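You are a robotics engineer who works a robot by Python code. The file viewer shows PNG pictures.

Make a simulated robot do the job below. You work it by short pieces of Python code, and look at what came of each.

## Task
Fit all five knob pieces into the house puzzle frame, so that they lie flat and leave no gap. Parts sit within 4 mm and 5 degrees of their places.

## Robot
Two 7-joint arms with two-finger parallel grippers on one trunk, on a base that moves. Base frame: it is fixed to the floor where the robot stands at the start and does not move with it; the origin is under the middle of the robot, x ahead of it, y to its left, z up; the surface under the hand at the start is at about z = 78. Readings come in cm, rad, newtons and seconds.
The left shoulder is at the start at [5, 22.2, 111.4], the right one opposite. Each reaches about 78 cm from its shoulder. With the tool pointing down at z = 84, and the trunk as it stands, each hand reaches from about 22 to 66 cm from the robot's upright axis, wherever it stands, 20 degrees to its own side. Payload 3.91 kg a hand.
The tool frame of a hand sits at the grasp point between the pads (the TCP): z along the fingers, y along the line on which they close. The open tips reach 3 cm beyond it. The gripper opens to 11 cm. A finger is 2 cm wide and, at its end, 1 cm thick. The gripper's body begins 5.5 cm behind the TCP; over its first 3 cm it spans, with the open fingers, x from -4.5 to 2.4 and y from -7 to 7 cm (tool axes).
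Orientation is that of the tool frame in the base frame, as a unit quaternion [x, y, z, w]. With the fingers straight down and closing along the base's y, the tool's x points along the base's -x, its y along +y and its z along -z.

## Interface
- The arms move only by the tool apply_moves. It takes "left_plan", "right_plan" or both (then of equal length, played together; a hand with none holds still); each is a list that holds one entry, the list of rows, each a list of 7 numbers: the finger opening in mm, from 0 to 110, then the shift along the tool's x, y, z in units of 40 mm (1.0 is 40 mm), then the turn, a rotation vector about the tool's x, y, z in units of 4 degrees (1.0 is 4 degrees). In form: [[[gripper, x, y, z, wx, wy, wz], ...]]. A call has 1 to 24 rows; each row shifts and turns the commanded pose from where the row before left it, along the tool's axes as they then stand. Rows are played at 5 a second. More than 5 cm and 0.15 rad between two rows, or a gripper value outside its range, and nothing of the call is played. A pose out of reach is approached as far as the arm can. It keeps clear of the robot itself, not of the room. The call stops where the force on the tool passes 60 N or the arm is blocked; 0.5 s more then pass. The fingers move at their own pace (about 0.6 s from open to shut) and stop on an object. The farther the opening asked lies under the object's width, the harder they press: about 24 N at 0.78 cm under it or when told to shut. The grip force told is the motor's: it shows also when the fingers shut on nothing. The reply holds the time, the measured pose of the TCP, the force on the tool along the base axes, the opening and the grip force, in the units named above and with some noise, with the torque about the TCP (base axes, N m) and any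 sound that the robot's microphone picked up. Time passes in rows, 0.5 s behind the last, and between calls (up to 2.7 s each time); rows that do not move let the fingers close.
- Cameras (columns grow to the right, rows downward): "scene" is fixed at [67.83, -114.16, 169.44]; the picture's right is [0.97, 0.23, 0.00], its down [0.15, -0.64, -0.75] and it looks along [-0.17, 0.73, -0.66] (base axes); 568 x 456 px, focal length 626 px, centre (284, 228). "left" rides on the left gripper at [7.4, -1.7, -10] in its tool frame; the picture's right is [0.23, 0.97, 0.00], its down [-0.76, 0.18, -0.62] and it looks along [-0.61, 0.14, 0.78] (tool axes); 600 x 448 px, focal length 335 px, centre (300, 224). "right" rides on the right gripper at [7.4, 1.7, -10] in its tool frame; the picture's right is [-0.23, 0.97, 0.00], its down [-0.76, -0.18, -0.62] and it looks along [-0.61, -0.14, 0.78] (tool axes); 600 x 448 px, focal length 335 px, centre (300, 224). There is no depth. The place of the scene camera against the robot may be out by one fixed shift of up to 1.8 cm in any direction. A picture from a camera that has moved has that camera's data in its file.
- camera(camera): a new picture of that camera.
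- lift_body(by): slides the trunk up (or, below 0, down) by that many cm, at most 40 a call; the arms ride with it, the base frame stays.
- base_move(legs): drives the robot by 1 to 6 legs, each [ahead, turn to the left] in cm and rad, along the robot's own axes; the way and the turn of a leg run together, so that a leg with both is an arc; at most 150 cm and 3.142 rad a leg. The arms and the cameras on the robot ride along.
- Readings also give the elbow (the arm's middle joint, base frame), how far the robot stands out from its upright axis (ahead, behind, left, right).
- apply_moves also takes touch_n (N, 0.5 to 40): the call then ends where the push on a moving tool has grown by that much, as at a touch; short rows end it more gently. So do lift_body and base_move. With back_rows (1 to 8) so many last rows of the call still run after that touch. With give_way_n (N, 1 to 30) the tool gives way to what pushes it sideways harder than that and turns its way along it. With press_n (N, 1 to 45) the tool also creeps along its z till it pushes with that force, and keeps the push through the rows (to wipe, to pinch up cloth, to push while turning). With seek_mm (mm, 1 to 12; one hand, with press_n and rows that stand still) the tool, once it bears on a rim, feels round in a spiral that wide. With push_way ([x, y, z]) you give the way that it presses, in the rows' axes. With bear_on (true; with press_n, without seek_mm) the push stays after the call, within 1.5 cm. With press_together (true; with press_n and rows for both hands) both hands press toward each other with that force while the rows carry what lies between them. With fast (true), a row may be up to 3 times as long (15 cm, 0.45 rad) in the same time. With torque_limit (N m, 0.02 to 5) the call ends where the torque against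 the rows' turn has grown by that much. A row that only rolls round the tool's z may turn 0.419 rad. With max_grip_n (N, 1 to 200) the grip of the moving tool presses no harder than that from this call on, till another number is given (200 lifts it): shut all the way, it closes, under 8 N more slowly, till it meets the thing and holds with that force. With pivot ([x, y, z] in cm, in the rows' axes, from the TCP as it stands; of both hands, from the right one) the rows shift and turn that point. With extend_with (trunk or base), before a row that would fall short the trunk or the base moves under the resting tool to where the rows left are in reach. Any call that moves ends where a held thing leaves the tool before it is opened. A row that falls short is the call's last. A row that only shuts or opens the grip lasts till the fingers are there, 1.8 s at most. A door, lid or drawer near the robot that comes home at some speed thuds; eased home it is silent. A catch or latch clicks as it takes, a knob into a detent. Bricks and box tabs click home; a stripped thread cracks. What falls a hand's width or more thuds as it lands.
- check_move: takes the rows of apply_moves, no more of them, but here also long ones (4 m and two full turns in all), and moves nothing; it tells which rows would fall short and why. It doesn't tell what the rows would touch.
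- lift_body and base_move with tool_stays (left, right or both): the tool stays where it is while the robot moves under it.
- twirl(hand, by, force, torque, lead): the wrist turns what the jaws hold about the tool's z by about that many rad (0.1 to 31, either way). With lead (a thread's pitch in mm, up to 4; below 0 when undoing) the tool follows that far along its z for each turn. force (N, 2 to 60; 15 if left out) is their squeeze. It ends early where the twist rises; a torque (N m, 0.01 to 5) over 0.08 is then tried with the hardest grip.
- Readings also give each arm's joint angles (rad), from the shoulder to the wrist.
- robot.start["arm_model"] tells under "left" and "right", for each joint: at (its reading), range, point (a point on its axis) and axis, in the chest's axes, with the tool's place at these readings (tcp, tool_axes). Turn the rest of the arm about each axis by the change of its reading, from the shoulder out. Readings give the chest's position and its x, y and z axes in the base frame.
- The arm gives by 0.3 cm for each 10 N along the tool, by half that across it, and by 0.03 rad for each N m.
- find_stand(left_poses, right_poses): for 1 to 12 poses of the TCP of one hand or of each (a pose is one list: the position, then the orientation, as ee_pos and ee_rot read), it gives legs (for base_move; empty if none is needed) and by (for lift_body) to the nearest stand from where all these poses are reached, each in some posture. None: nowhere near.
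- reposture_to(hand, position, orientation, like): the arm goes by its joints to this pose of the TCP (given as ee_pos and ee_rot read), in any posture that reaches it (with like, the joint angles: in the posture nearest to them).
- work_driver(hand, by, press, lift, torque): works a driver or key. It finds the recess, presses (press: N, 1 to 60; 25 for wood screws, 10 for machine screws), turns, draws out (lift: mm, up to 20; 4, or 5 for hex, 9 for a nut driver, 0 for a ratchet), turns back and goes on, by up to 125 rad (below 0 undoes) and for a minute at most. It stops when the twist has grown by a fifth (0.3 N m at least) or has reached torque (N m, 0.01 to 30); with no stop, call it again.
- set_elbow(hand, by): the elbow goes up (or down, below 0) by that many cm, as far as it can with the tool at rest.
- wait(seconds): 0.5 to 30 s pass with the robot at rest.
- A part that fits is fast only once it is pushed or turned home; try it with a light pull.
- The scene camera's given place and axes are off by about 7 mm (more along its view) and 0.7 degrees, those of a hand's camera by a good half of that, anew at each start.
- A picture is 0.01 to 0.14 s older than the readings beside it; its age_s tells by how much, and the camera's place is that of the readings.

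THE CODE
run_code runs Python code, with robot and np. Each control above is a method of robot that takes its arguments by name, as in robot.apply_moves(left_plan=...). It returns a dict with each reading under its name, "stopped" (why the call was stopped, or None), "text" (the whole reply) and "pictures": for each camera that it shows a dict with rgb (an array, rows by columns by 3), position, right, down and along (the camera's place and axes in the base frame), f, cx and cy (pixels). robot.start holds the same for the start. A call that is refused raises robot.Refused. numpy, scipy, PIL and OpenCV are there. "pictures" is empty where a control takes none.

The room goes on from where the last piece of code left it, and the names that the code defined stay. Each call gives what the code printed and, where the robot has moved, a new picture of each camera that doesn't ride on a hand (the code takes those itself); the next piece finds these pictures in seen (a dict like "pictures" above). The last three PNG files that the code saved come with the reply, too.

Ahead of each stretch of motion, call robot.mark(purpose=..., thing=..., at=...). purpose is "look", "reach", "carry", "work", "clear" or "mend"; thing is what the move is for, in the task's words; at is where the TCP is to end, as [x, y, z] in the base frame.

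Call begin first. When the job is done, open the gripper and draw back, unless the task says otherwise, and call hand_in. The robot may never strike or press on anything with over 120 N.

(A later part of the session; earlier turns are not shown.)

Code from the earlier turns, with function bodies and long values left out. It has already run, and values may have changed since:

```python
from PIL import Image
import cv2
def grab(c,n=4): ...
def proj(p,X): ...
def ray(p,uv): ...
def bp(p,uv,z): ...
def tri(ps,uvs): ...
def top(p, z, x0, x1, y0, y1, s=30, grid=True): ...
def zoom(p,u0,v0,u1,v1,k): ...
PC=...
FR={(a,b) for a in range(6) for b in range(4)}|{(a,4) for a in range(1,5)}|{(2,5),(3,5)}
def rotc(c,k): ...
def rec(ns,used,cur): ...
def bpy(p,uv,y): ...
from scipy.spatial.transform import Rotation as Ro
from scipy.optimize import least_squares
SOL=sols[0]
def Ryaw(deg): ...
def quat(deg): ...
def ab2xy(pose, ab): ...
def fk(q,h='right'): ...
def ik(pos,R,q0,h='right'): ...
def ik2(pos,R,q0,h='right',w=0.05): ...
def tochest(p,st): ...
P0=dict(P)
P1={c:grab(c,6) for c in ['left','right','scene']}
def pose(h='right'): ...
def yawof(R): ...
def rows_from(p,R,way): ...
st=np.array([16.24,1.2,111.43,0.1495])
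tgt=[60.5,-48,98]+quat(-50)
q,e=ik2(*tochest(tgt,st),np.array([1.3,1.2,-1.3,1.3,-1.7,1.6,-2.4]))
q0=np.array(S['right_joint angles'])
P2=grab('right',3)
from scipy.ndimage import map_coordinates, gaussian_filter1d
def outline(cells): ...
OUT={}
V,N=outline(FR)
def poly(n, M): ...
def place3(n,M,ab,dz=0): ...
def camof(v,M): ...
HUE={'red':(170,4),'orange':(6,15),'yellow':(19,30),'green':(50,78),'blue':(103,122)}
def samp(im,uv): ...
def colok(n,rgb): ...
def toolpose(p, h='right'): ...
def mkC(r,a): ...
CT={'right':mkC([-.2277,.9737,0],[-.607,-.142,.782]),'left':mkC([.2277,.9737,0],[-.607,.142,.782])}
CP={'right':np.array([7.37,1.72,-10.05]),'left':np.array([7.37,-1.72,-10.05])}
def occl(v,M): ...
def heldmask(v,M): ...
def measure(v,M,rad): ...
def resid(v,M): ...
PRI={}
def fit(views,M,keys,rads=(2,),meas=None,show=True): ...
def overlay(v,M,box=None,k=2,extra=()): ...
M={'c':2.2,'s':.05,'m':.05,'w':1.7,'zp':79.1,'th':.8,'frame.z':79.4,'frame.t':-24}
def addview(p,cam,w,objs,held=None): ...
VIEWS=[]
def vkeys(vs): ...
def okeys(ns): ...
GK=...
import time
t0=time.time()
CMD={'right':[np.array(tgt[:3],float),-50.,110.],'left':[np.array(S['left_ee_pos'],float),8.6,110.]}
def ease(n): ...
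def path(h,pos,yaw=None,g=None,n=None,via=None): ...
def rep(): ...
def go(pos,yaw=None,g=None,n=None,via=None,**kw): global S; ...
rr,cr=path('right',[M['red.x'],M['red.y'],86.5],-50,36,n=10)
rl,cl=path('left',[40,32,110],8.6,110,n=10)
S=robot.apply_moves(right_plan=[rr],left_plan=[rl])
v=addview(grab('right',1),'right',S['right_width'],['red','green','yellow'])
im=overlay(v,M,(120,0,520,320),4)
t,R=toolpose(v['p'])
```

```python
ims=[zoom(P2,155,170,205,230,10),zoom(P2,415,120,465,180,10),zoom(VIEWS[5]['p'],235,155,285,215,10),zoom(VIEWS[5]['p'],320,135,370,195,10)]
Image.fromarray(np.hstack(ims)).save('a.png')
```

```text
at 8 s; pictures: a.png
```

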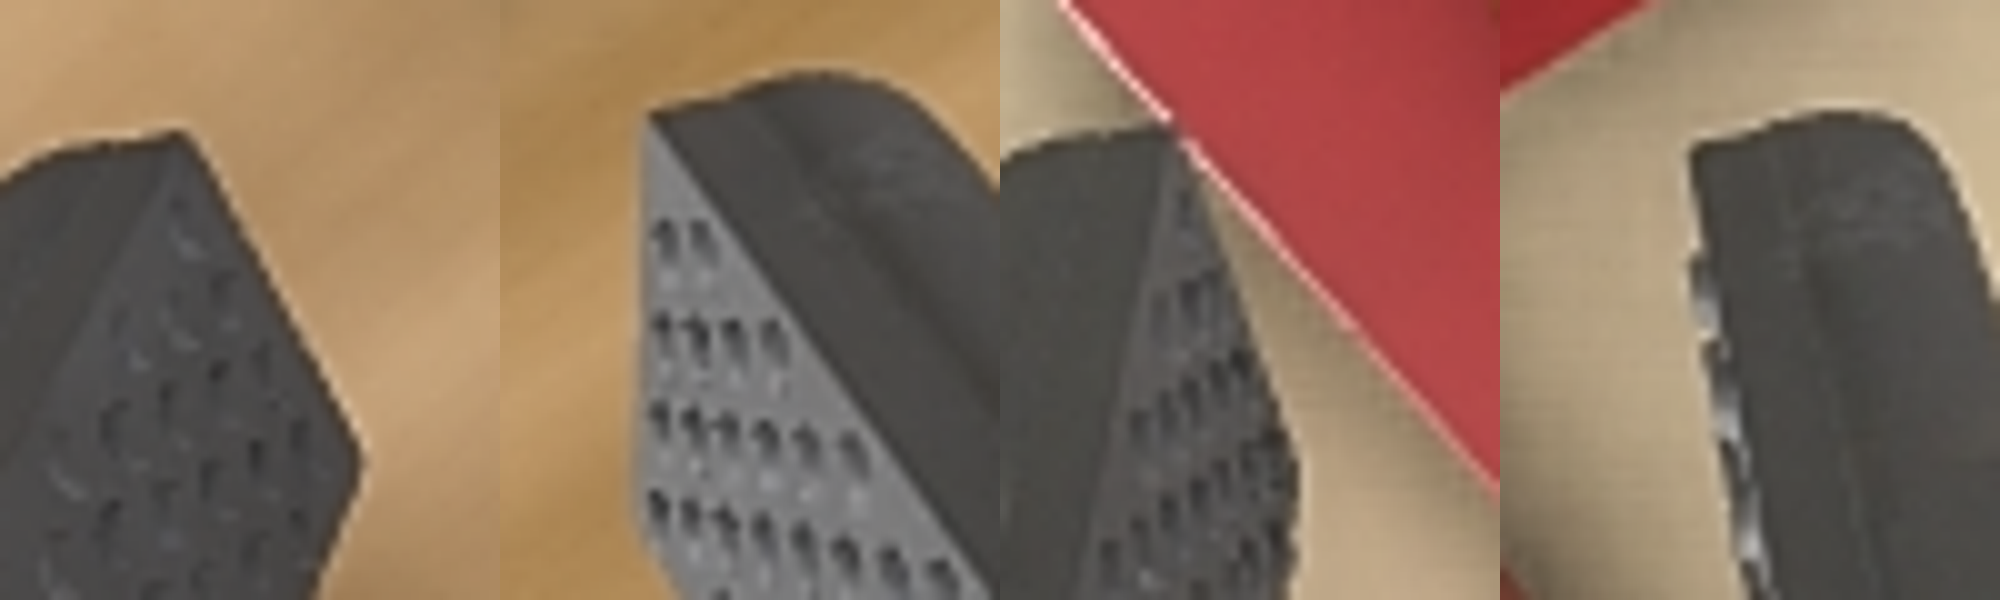

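```python
FT=[(1,-1,11.0,(173.3,182.7)),(-1,-1,11.0,(191.8,215.8)),(1,1,11.0,(429.5,131.2)),(-1,1,11.0,(428.3,172.8)),(1,-1,3.6,(252.6,167.3)),(-1,-1,3.6,(265.3,202.0)),(1,1,3.6,(338.7,149.7))]
def fres(m):
    C=CT['right'];pos=CP['right']+C@np.array([m['right.t%d'%i] for i in range(3)]);C=C@Ro.from_rotvec(np.radians([m['right.r%d'%i] for i in range(3)])).as_matrix()
    p={'position':pos,'right':C[:,0],'down':C[:,1],'along':C[:,2],'f':335.2*(1+m.get('right.f',0)),'cx':300,'cy':224}
    return np.concatenate([proj(p,[sx*m['hx']+m['ox'],sy*(w/2+m['dy']),m['tz']])-uv for sx,sy,w,uv in FT])
# nominal mount from the early, level poses
for p,Rr in [(P0['right'],Ryaw(0)),(P1['right'],Ryaw(8.53)),(P2,Ryaw(-50.03))]:
    print((Rr.T@np.stack([p['right'],p['down'],p['along']],1)).T.ravel()*100)
print(CT['right'].T.ravel()*100)
M.update(hx=.9,ox=0,dy=.1,tz=3.0)
ks=['hx','ox','dy','tz','right.t0']
s=least_squares(lambda x:fres({**M,**dict(zip(ks,x))}),[M[k] for k in ks]);print(s.x*10,s.fun)
ks=['hx','dy']+[f'right.{a}{i}' for a in'tr' for i in range(3)]
s=least_squares(lambda x:fres({**M,**dict(zip(ks,x))}),[M[k] for k in ks]);print(s.x,s.fun)
an=np.linspace(0,2*np.pi,40);ims=[]
for v,n in[(VIEWS[5],'red'),(VIEWS[2],'red'),(VIEWS[3],'red')]:
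    p=camof(v,M);c=proj(p,place3(n,M,[0,0],1)).astype(int);im=zoom(p,c[0]-25,c[1]-25,c[0]+25,c[1]+25,12).copy()
    for dz,rr in[(0,.6),(1.8,.6),(2,.4)]:
        cv2.polylines(im,[((proj(p,place3(n,M,rr*np.stack([np.cos(an),np.sin(an)],1),dz))-c+25)*12).astype(np.int32)],True,(0,255,255),1)
    ims.append(im)
Image.fromarray(np.hstack(ims)).save('a.png')
```

```text
[-22.88  97.35   0.1  -76.05 -17.81 -62.44 -60.76 -14.35  78.12]
[-22.78  97.37   0.03 -76.13 -17.81 -62.35 -60.7  -14.22  78.18]
[-22.77  97.37  -0.02 -76.22 -17.83 -62.22 -60.58 -14.17  78.29]
[-22.77  97.37   0.   -76.14 -17.81 -62.33 -60.7  -14.2   78.19]
[ 9.69 -0.61  0.8  27.57 -0.55] [ 0.42  0.17 -0.07  0.32 -0.09  0.08  0.23 -0.62 -0.08 -0.33 -0.17  0.5  -0.25 -0.07]
[ 0.98  0.08 -0.2  -0.71 -0.03 -2.15  0.85 -0.27] [ 0.06 -0.01  0.06  0.05  0.16  0.35 -0.07 -0.38 -0.1  -0.4  -0.03  0.36 -0.09  0.02]
at 8 s; pictures: a.png
```

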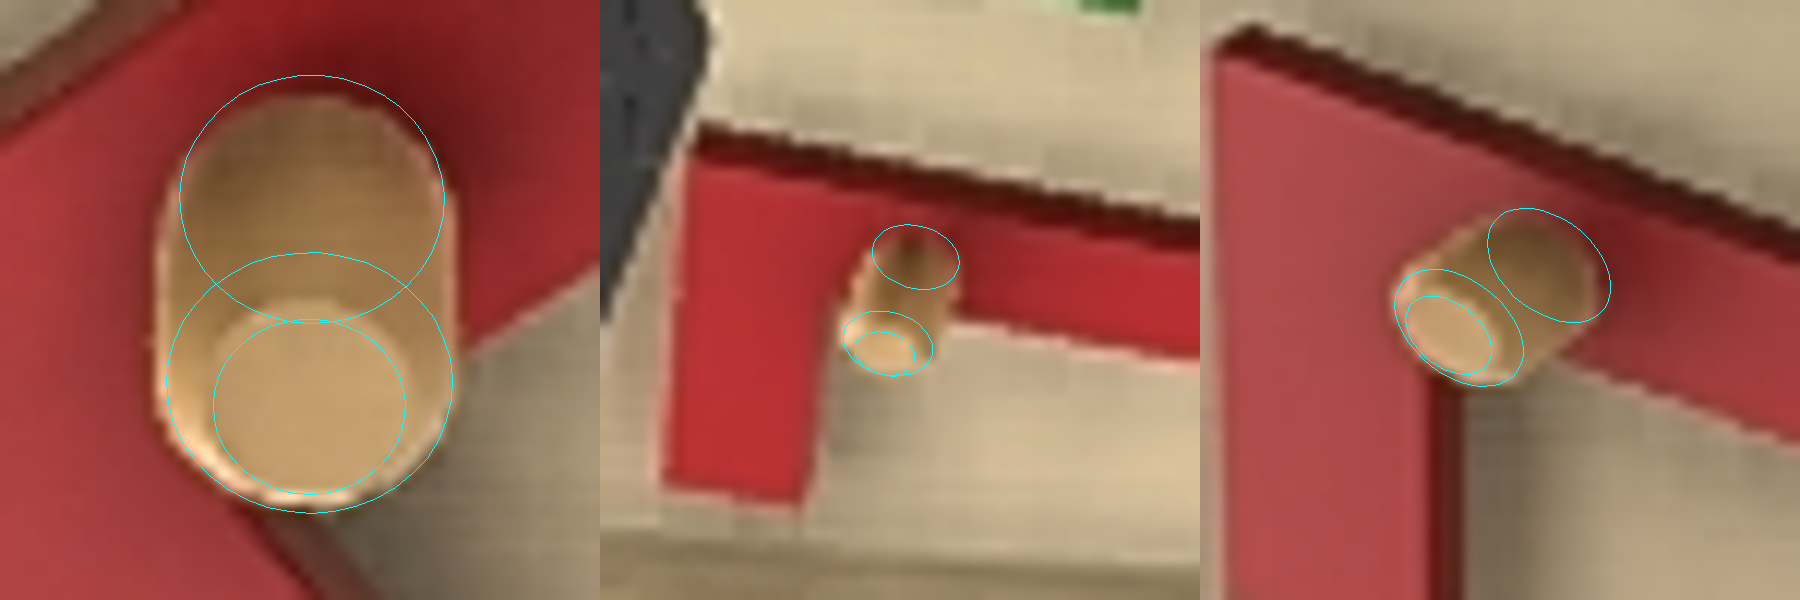

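```python
def ltop(v,n,dz,half=1.6,s=160):
    p=camof(v,M);g=np.arange(-half,half,1/s);A,B=np.meshgrid(g,-g)
    uv=proj(p,place3(n,M,np.stack([A,B],-1),dz)).astype(np.float32)
    return cv2.remap(p['rgb'],uv[...,0]-.5,uv[...,1]-.5,cv2.INTER_CUBIC)
Image.fromarray(np.vstack([np.hstack([ltop(VIEWS[5],'red',1.0),ltop(VIEWS[4],'red',1.0),ltop(VIEWS[4],'green',1.0)]),np.hstack([ltop(VIEWS[3],n,1.0) for n in('blue','orange','green')])])).save('a.png')
```

```text
at 8 s; pictures: a.png
```

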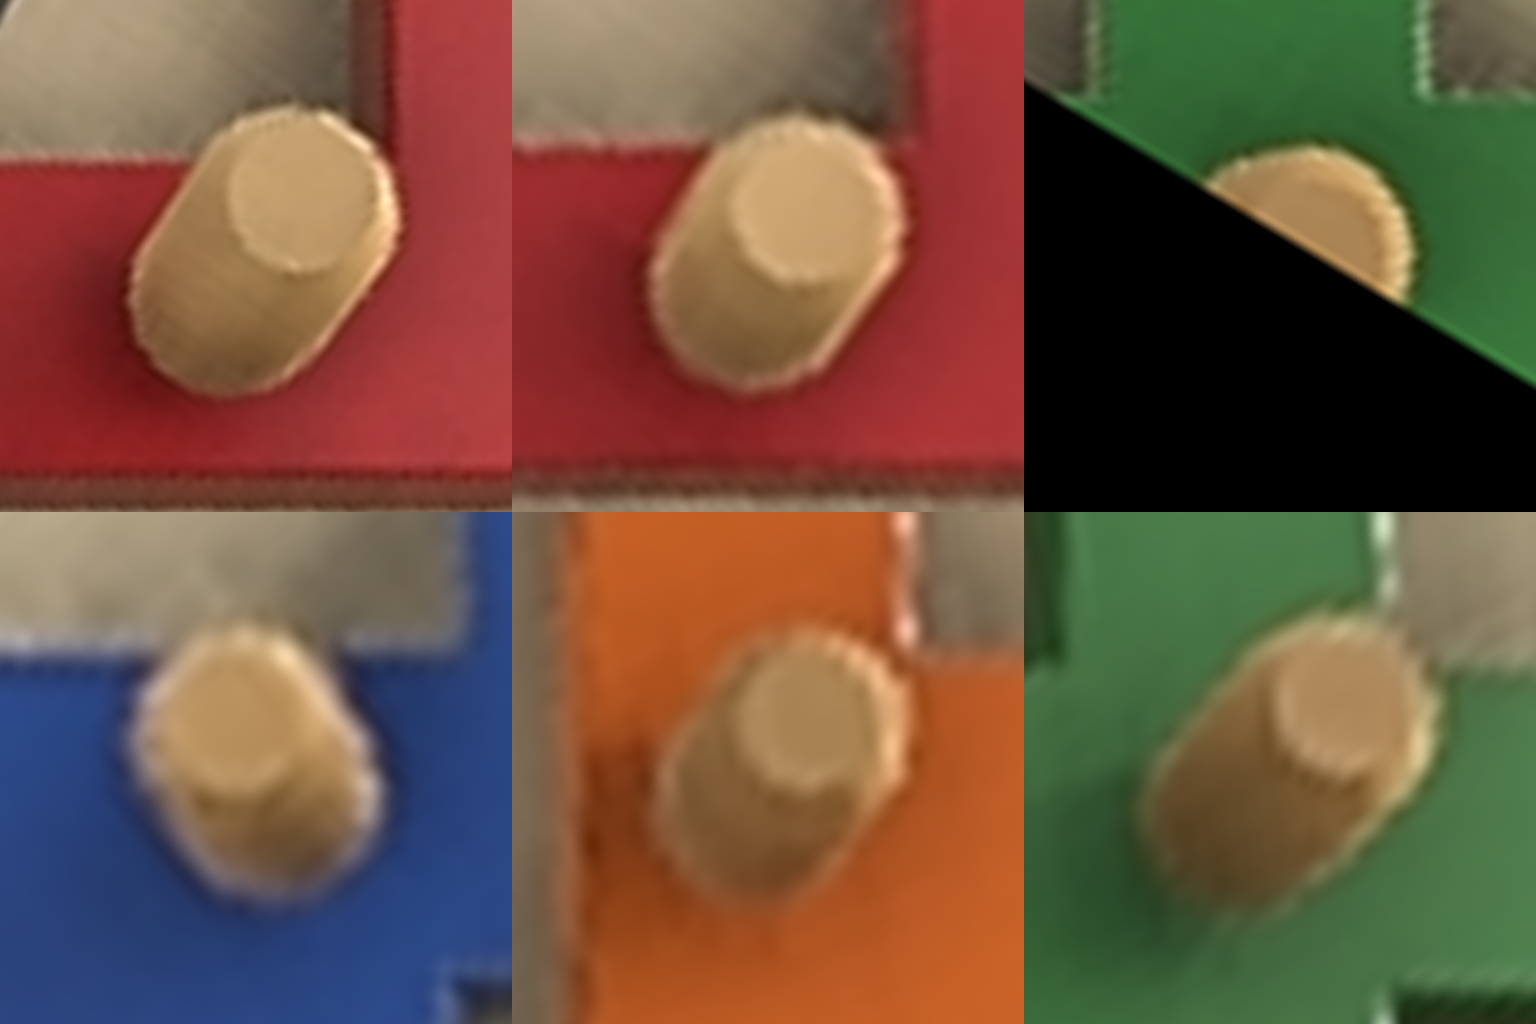

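```python
PRI.update({'tz':(2.97,.05),'ox':(0,.02),'hx':(1,.05),'dy':(.05,.1)})
def fit(views,M,keys,rads=(2,),meas=None,show=True):
    for rad in rads:
        for v in (views if meas is None else meas): measure(v,M,rad)
        pk=[k for k in keys if k in PRI]
        def rv(v,m):
            r=resid(v,m);return np.sign(r)*np.sqrt(np.log1p((r/.5)**2))*.5/.6
        def rest(m): return np.r_[[(m[k]-PRI[k][0])/PRI[k][1] for k in pk],fres(m)/.5 if 'tz' in keys else []]
        def mk(x): m=dict(M);m.update(zip(keys,x));return m
        def f(x):
            m=mk(x);return np.concatenate([rv(v,m) for v in views]+[rest(m)])
        def dep(v,k):
            o=k.split('.')[0];return '.' not in k or o in(v['id'],v['cam']) or o in v['objs']
        def jac(x):
            m=mk(x);b=[rv(v,m) for v in views];br=rest(m);J=[]
            for k in keys:
                m2=dict(m);m2[k]+=1e-5
                J.append(np.concatenate([(rv(v,m2)-r0) if dep(v,k) else 0*r0 for v,r0 in zip(views,b)]+[rest(m2)-br])/1e-5)
            return np.array(J).T
        s=least_squares(f,[M.get(k,0) for k in keys],jac,x_scale='jac',max_nfev=30);M.update(zip(keys,map(float,s.x)))
    sd=np.sqrt(np.diag(np.linalg.pinv(s.jac.T@s.jac)))
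    if show:
        print('; '.join(f'{k} {M[k]:.3f}±{e:.3f}' for k,e in zip(keys,sd) if not(k[0]=='v' or k[:4]=='left')))
        print([(v['id'],len(resid(v,M)),round(float(np.median(np.abs(resid(v,M)))),2),[round(M.get(v['id']+'.t'+str(i),0),2) for i in range(3)]) for v in views[-4:]])
GK+=['tz','ox','hx','dy']
fit(VIEWS,M,GK+okeys(list(PC)+['frame'])+vkeys(VIEWS))
def target(n,bias=(0,0)):
    k,c,_=SOL[n];xy=ab2xy((M['frame.x'],M['frame.y'],M['frame.t']),(np.array(c)+.5-3)*M['c']+bias)
    return xy,M['frame.t']+90*k
wrap=lambda a:(a+180)%360-180
xy,th=target('red');dth=wrap(th-M['red.t']);print(xy,th,dth)
zg=M['zp']+M['tz']+.3;print(zg)
p0,y0,g0=CMD['right']
print(robot.check_move(right_plan=[rows_from(p0,Ryaw(y0),[([62,-22,90],Ryaw(-93),0),([xy[0],xy[1],83],Ryaw(y0+dth),0)])])['text'])
robot.mark(purpose='reach',thing='red knob piece',at=[M['red.x'],M['red.y'],zg])
rows,c=path('right',[M['red.x'],M['red.y'],zg],-50,26,n=4)
rows+=[[0,0,0,0,0,0,0]]*2
S=robot.apply_moves(right_plan=[rows]);c[2]=0;CMD['right']=c;rep()
M.update({'red_g'+a:M['red'+a] for a in('.x','.y','.t')})
v=addview(grab('right',1),'right',S['right_width'],['red_g'],held='red_g');print(toolpose(v['p'])[0])
fit([v],M,okeys(['red_g']),rads=(6,3,2))
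Image.fromarray(overlay(v,M,(120,0,520,320),4)).save('a.png')
```

```text
c 2.199±0.002; s 0.083±0.007; m -0.001±0.022; w 1.566±0.023; zp 79.346±0.087; frame.z 80.108±0.107; bias 0.044±0.066; biasf 0.162±0.109; right.t0 -0.082±0.024; right.t1 -0.290±0.042; right.t2 -0.016±0.070; right.r0 -0.625±0.085; right.r1 0.446±0.078; right.r2 -0.438±0.074; tz 2.960±0.049; ox -0.003±0.019; hx 0.970±0.010; dy 0.080±0.018; yellow.x 68.316±0.052; yellow.y -37.969±0.047; yellow.t 19.519±0.196; red.x 61.772±0.045; red.y -50.038±0.047; red.t -27.369±0.122; orange.x 56.718±0.049; orange.y -35.417±0.040; orange.t -27.942±0.285; green.x 55.176±0.044; green.y -44.719±0.042; green.t -31.684±0.220; blue.x 62.818±0.060; blue.y -24.810±0.045; blue.t -46.051±0.318; frame.x 63.916±0.085; frame.y -1.514±0.063; frame.t -24.263±0.102
[('v2', 198, 0.07, [-0.02, 0.04, -0.02]), ('v3', 382, 0.06, [0.01, -0.02, -0.01]), ('v4', 157, 0.18, [-0.01, 0.01, 0.04]), ('v5', 166, 0.17, [0.03, -0.03, -0.02])]
[63.17  4.85] 245.73688607713032 -86.89438734080255
82.6059677729388
every row is in reach
stop: None | t 10.0 pos [61.83, -50.06, 82.54] yaw -49.90 rot [0.422, 0.907, -0.001, 0.001] F [-0.5, 0.0, 0.3] M [0.0, -0.02, -0.02] w 1.19 grip 24.3 q [1.037, 1.438, -1.292, 1.307, -1.574, 1.311, -2.26] chest [16.25, 1.21, 111.47] | cmd [ 61.77 -50.04  82.61] -50 []
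[ 61.86 -49.88  82.57]
red_g.x 61.925±0.007; red_g.y -49.941±0.008; red_g.t -27.293±0.116
[('v6', 55, 0.17, [0, 0, 0])]
at 10 s; pictures: scene, a.png
```

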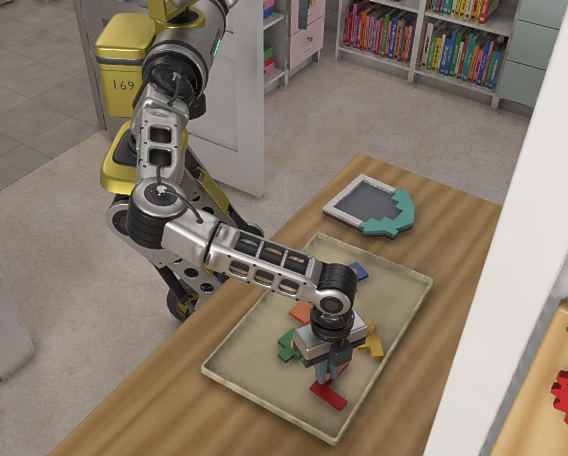

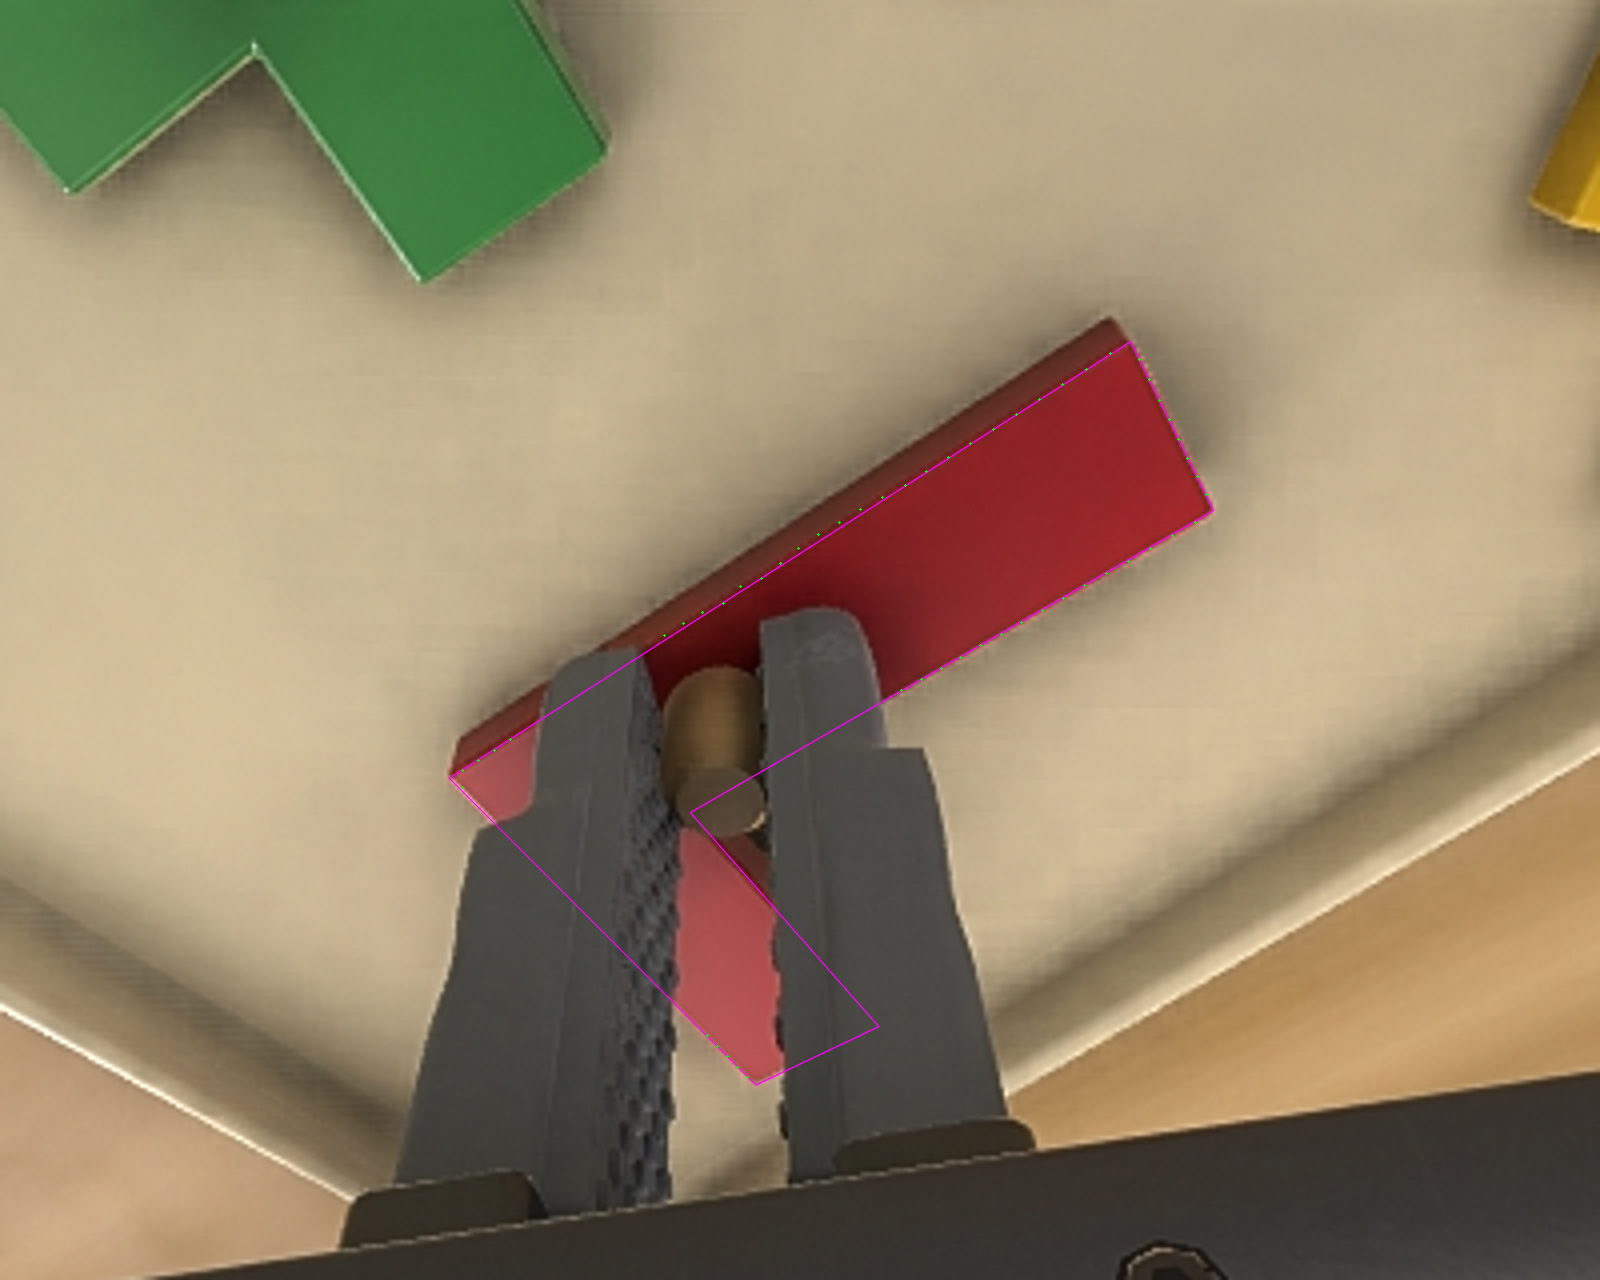

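```python
VIEWS[6]['objs']+=['green','yellow']
def inhand(v,n):
    t,R=toolpose(v['p']);t=t+np.array([M.get(v['id']+'.t%d'%i,0) for i in range(3)])
    return R.T@(place3(n,M,[0,0])-t),M[n+'.t']-yawof(R)
def setheld(v,n,off,dy):
    t,R=toolpose(v['p']);X=t+R@off;M.update({n+'.x':X[0],n+'.y':X[1],n+'.z':X[2],n+'.t':yawof(R)+dy})
off,dy=inhand(VIEWS[6],'red_g');print(off,dy)
def carry(n,off,dy,yawnear,zh=85.0,bias=(0,0)):
    xy,th=target(n,bias);yaw=yawnear+wrap(th-dy-yawnear);o=Ryaw(yaw)@off
    p1=np.array([xy[0]-o[0],xy[1]-o[1],zh]);p0=CMD['right'][0]
    robot.mark(purpose='carry',thing=n+' knob piece',at=[float(p1[0]),float(p1[1]),83.3])
    go(p1,yaw,0,via=[p0+[0,0,10.5],p1+[0,0,8]],n=int(min(24,max(np.ceil((np.linalg.norm(p1-p0)+6)/2.9),abs(yaw-CMD['right'][1])/6.2))) if abs(yaw-CMD['right'][1])<150 else None)
carry('red',off,dy,-137)
v=addview(grab('right',1),'right',S['right_width'],['frame','fout','red_h'],held='red_h');print(toolpose(v['p'])[0])
setheld(v,'red_h',off,dy)
fit([v],M,okeys(['red_h','frame']),rads=(8,4))
fit(VIEWS,M,GK+okeys(list(PC)+['frame','red_g','red_h'])+['red_h.z']+vkeys(VIEWS),rads=(4,2),meas=VIEWS[6:])
print(inhand(VIEWS[6],'red_g'),inhand(v,'red_h'),target('red'))
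Image.fromarray(overlay(v,M,(60,0,560,320),3)).save('a.png')
```

```text
[-0.09  0.02  3.23] 22.588361367789695
stop: None | t 14.9 pos [63.33, 4.81, 84.98] yaw -136.67 rot [0.929, 0.369, 0.002, 0.0] F [0.1, -0.5, -0.1] M [-0.02, 0.01, -0.02] w 1.19 grip 24.3 q [1.258, 0.278, -1.375, 1.442, -1.885, 1.632, 0.515] chest [16.11, 1.18, 111.37] | cmd [63.22  4.93 85.  ] -136.85 []
[63.37  4.98 85.17]
red_h.x 63.337±0.008; red_h.y 4.854±0.006; red_h.t -114.034±0.115; frame.x 64.227±0.004; frame.y -1.367±0.003; frame.t -24.231±0.044
[('v7', 195, 0.12, [0, 0, 0])]
c 2.200±0.002; s 0.080±0.005; m 0.024±0.009; w 1.593±0.012; zp 79.273±0.076; frame.z 80.016±0.078; bias 0.039±0.058; biasf 0.180±0.060; right.t0 -0.075±0.019; right.t1 -0.294±0.040; right.t2 0.041±0.063; right.r0 -0.651±0.067; right.r1 0.425±0.059; right.r2 -0.322±0.054; tz 2.959±0.049; ox -0.014±0.019; hx 0.966±0.010; dy 0.066±0.016; yellow.x 68.392±0.036; yellow.y -37.986±0.033; yellow.t 19.314±0.157; red.x 61.824±0.035; red.y -50.057±0.035; red.t -27.439±0.108; orange.x 56.794±0.034; orange.y -35.412±0.032; orange.t -28.047±0.278; green.x 55.235±0.032; green.y -44.726±0.034; green.t -31.755±0.186; blue.x 62.934±0.037; blue.y -24.805±0.034; blue.t -46.234±0.310; frame.x 64.101±0.039; frame.y -1.450±0.037; frame.t -24.357±0.072; red_g.x 61.960±0.036; red_g.y -49.975±0.035; red_g.t -27.618±0.159; red_h.x 63.241±0.045; red_h.y 4.781±0.045; red_h.t -114.224±0.152; red_h.z 81.820±0.086
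[('v4', 157, 0.2, [0.0, 0.02, 0.03]), ('v5', 166, 0.18, [0.05, -0.01, -0.03]), ('v6', 117, 0.25, [0.0, 0.01, 0.03]), ('v7', 198, 0.1, [-0.05, -0.04, -0.04])]
(array([-0.14,  0.02,  3.33]), np.float64(22.263568311010275)) (array([-0.19,  0.06,  3.31]), np.float64(22.27398102301001)) (array([63.36,  4.92]), 245.64288250443875)
at 15 s; pictures: scene, a.png
```

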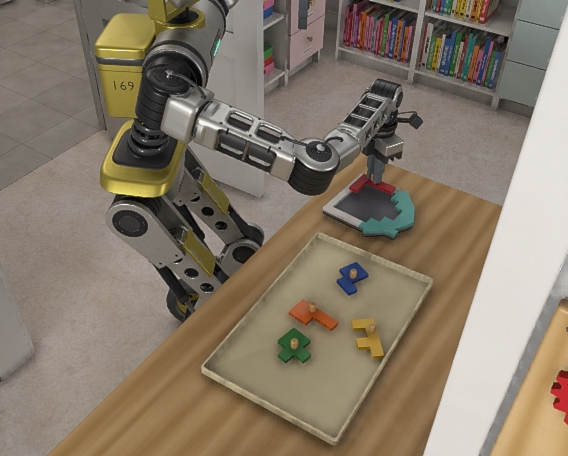

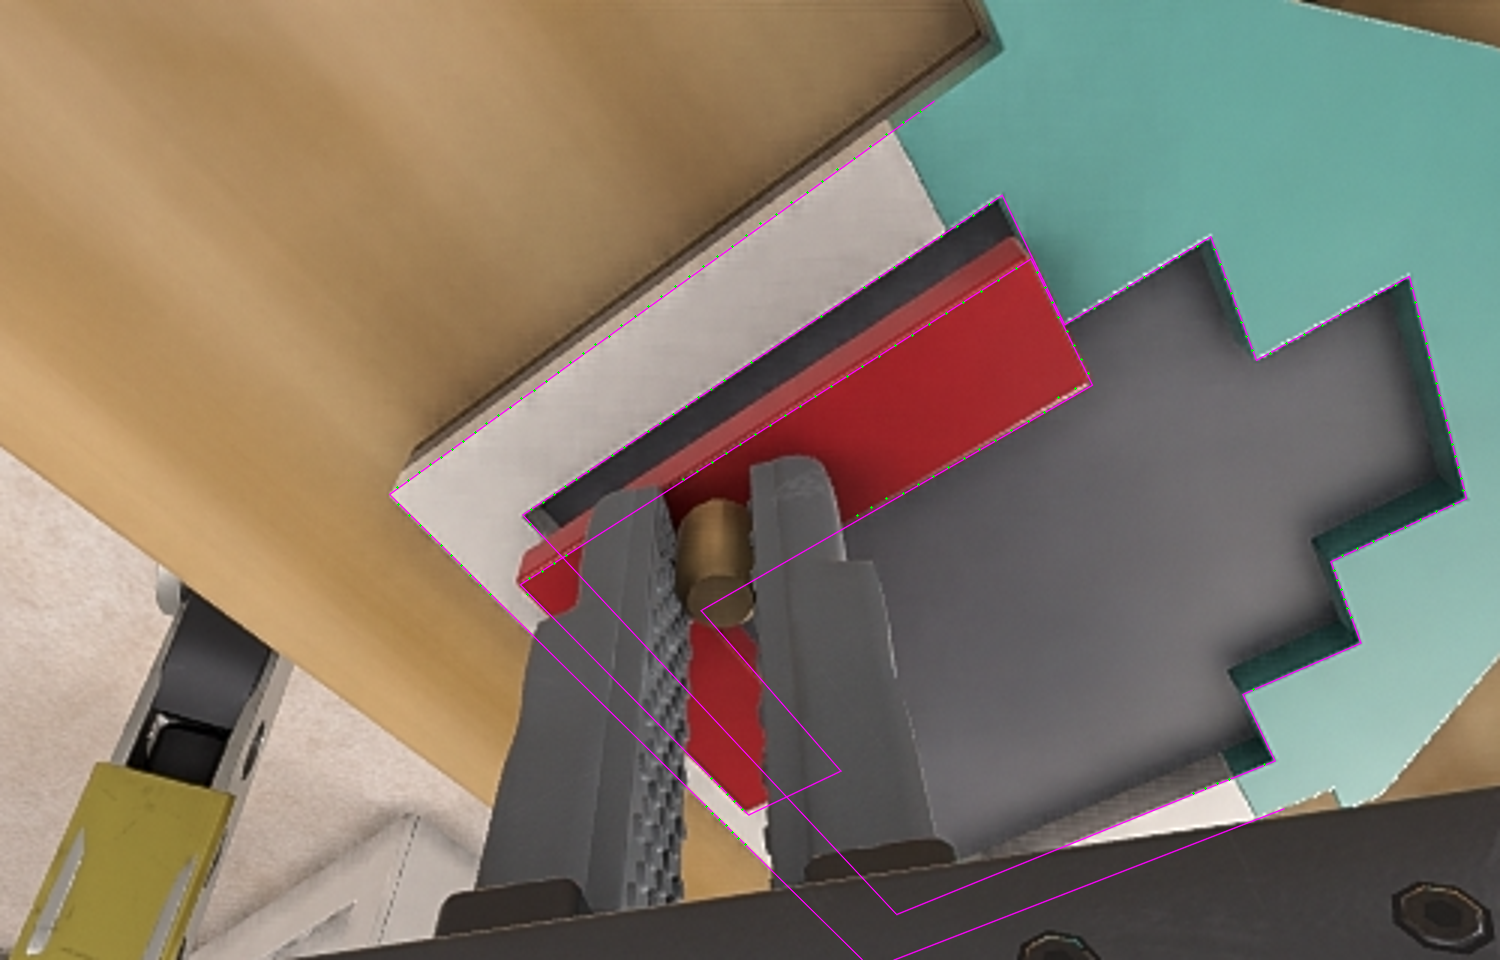

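```python
p=camof(v,M)
def depth(n,ab,uv):
    s=least_squares(lambda d:proj(p,place3(n,M,ab,-d[0]))-uv,[.8]);return s.x,s.fun
print('frame depth',depth('frame',[2.2,4.4],np.array([1311,541])/3+[60,0]),depth('frame',[4.4,2.2],np.array([1227,671])/3+[60,0]))
print('piece',depth('red_h',[-5.42,-1.02],np.array([1014,237])/3+[60,0]))
def correct(n,hn,bias=(0,0)):
    xy,th=target(n,bias);d=xy-[M[hn+'.x'],M[hn+'.y']];dt=wrap(th-M[hn+'.t']);print('correction mm',d*10,'deg',round(dt,2),'top over rim',round(M[hn+'.z']-M['frame.z'],2));return d,dt
d,dt=correct('red','red_h')
c=CMD['right'];go(c[0]+[d[0],d[1],-.65],c[1]+dt,n=2)
off,dy=inhand(v,'red_h')
v=addview(grab('right',1),'right',S['right_width'],['frame','fout','red_i'],held='red_i');print(toolpose(v['p'])[0])
setheld(v,'red_i',off,dy)
fit([v],M,okeys(['red_i'])+vkeys([v]),rads=(6,3),show=False)
fit([v],M,okeys(['red_i'])+['red_i.z']+vkeys([v]),rads=(2,))
print(inhand(v,'red_i'));d,dt=correct('red','red_i')
Image.fromarray(overlay(v,M,(60,0,560,320),3)).save('a.png')
```

```text
frame depth (array([0.69]), array([ 0.05, -0.04])) (array([0.72]), array([-0.07,  0.05]))
piece (array([0.95]), array([-0.03,  0.02]))
correction mm [1.22 1.41] deg -0.13 top over rim 1.8
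stop: None | t 15.6 pos [63.37, 5.06, 84.27] yaw -137.04 rot [0.93, 0.366, 0.001, -0.001] F [0.2, 0.4, 0.5] M [0.01, 0.04, -0.03] w 1.19 grip 24.2 q [1.25, 0.271, -1.381, 1.422, -1.894, 1.618, 0.515] chest [16.12, 1.18, 111.37] | cmd [63.34  5.07 84.35] -136.98 []
[63.55  5.16 84.37]
red_i.x 63.382±0.012; red_i.y 4.910±0.015; red_i.t -114.734±0.152; red_i.z 81.123±0.039
[('v8', 150, 0.13, [-0.08, -0.08, 0.06])]
(array([-0.2 ,  0.06,  3.31]), np.float64(22.31769556219112))
correction mm [-0.19  0.12] deg 0.38 top over rim 1.11
at 16 s; pictures: scene, a.png
```

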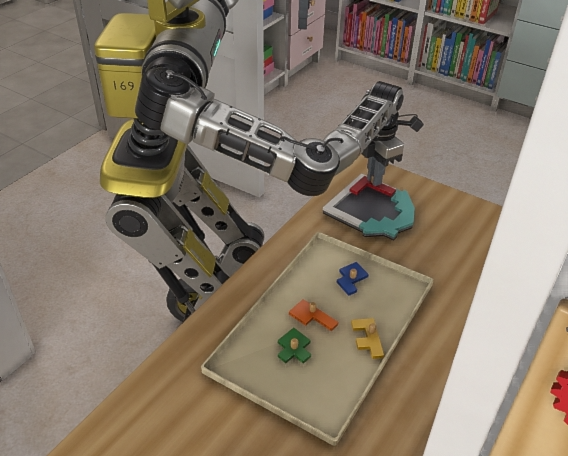

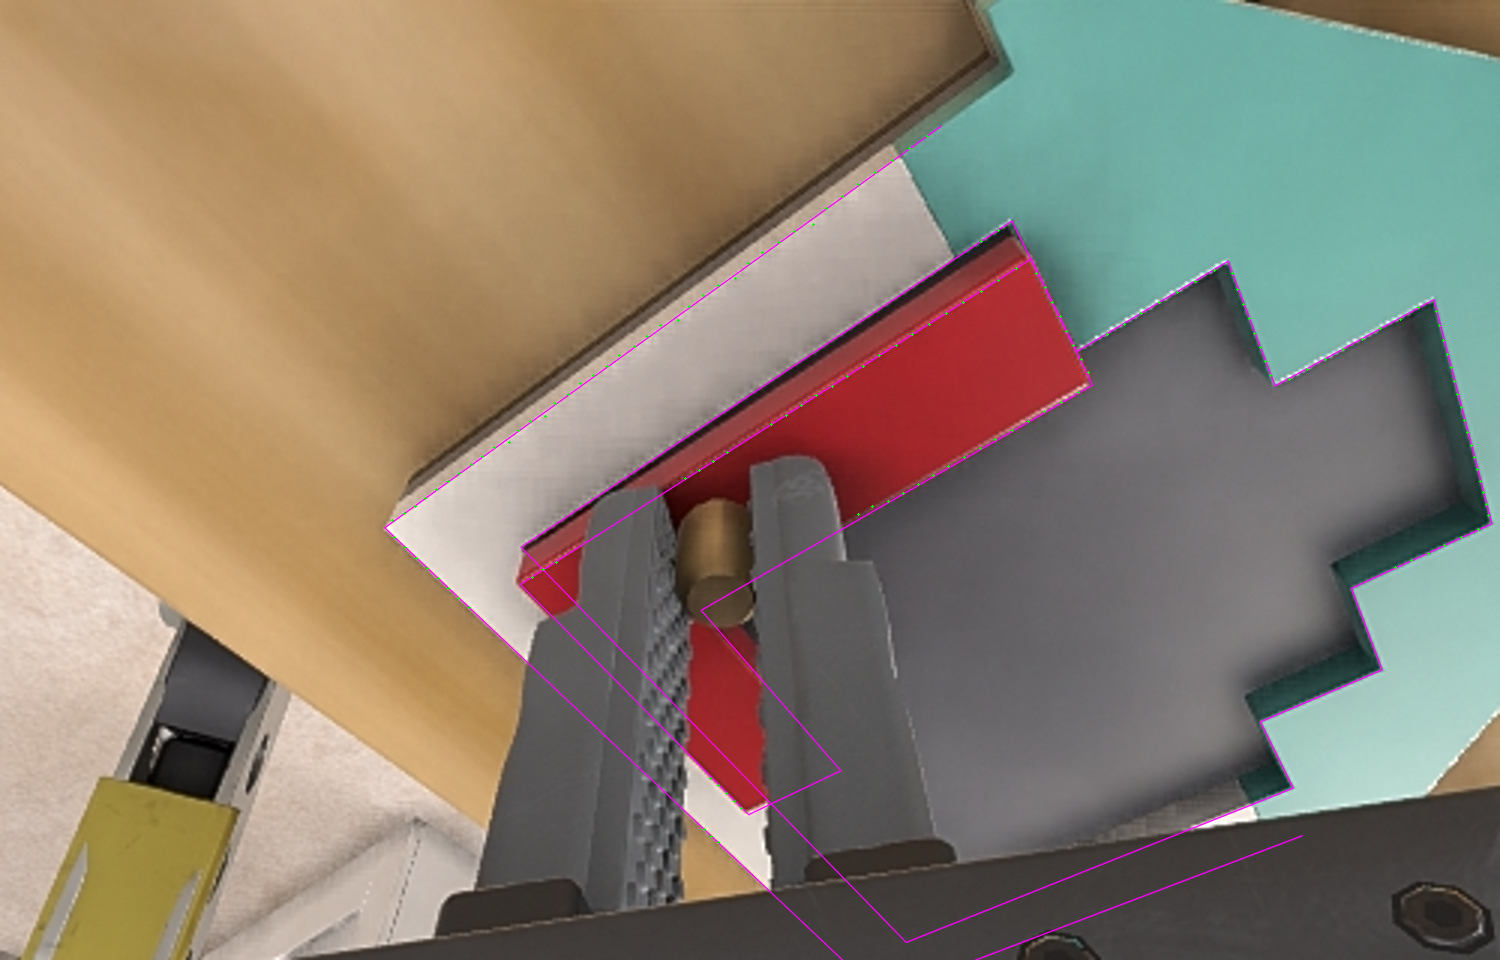

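```python
M['th']=.9
c=CMD['right'];go(c[0]+[d[0],d[1],-.92],c[1]+dt*.7,n=4,touch_n=4)
def look(n,hn,others=(),rads=(6,3)):
    global v,off,dy
    v=addview(grab('right',1),'right',S['right_width'],['frame','fout',hn]+list(others),held=hn)
    setheld(v,hn,off,dy)
    fit([v],M,okeys([hn])+vkeys([v]),rads=rads,show=False)
    fit([v],M,okeys([hn])+[hn+'.z']+vkeys([v]),rads=(2,))
    print('in hand',inhand(v,hn))
    Image.fromarray(overlay(v,M,(60,0,560,320),3)).save('a.png')
    return correct(n,hn)
d,dt=look('red','red_j')
```

```text
stop: stopped in row 3 (right hand): the force on the tool changed by as much as was asked; the commanded pose now lies on the row's line, as far along as the tool got | t 16.8 pos [63.36, 5.15, 84.07] yaw -137.04 rot [0.93, 0.366, 0.001, -0.001] F [0.2, -0.3, 1.8] M [-0.01, -0.03, -0.03] w 1.19 grip 23.8 q [1.246, 0.271, -1.382, 1.421, -1.895, 1.613, 0.513] chest [16.12, 1.18, 111.37] | cmd [63.32  5.08 83.43] -136.72 []
red_j.x 63.395±0.011; red_j.y 4.926±0.014; red_j.t -114.428±0.146; red_j.z 80.916±0.035
[('v9', 153, 0.13, [0.01, 0.01, 0.1])]
in hand (array([-0.18,  0.06,  3.28]), np.float64(22.651880852999795))
correction mm [-0.31 -0.05] deg 0.07 top over rim 0.9
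at 17 s; pictures: scene, a.png
```

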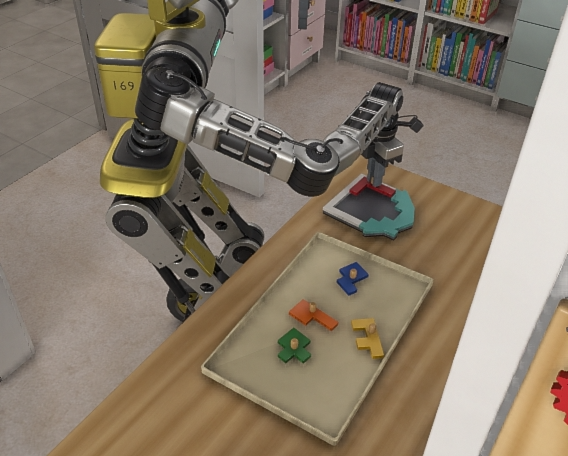

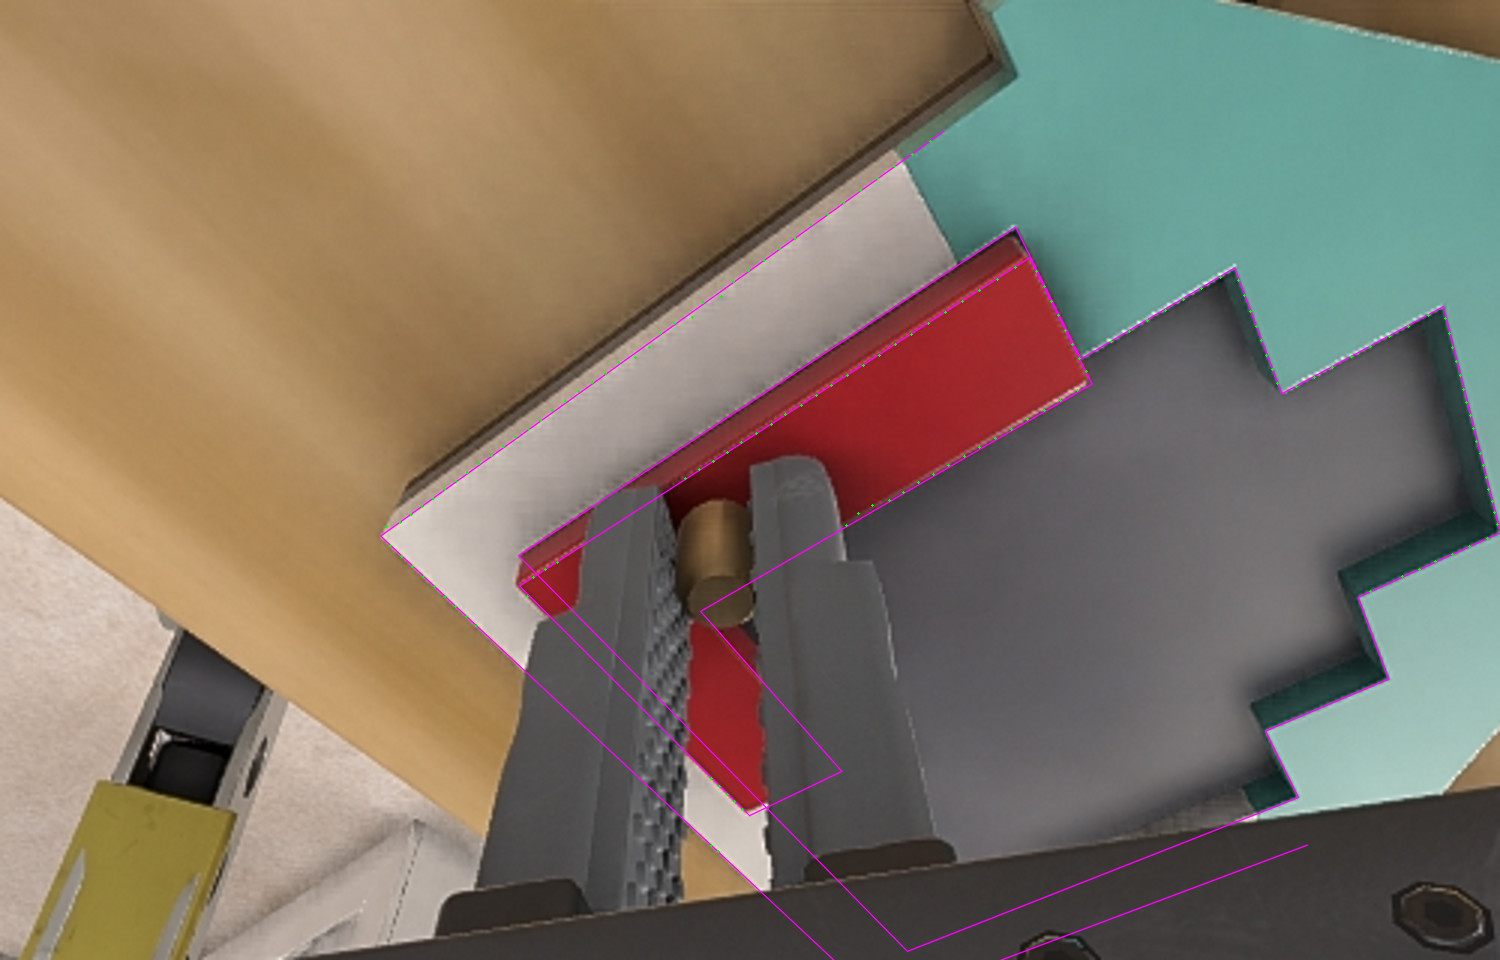

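```python
Image.fromarray(np.hstack([zoom(VIEWS[9]['p'],360,60,440,140,10),zoom(VIEWS[9]['p'],215,145,295,225,10)])).save('a.png')
Image.fromarray(np.hstack([zoom(VIEWS[7]['p'],360,60,440,140,10),zoom(VIEWS[7]['p'],215,145,295,225,10)])).save('b.png')
Image.fromarray(np.hstack([zoom(VIEWS[6]['p'],490,0,600,110,8),zoom(VIEWS[6]['p'],170,0,280,110,8)])).save('c.png')
```

```text
at 17 s; pictures: a.png, b.png, c.png
```

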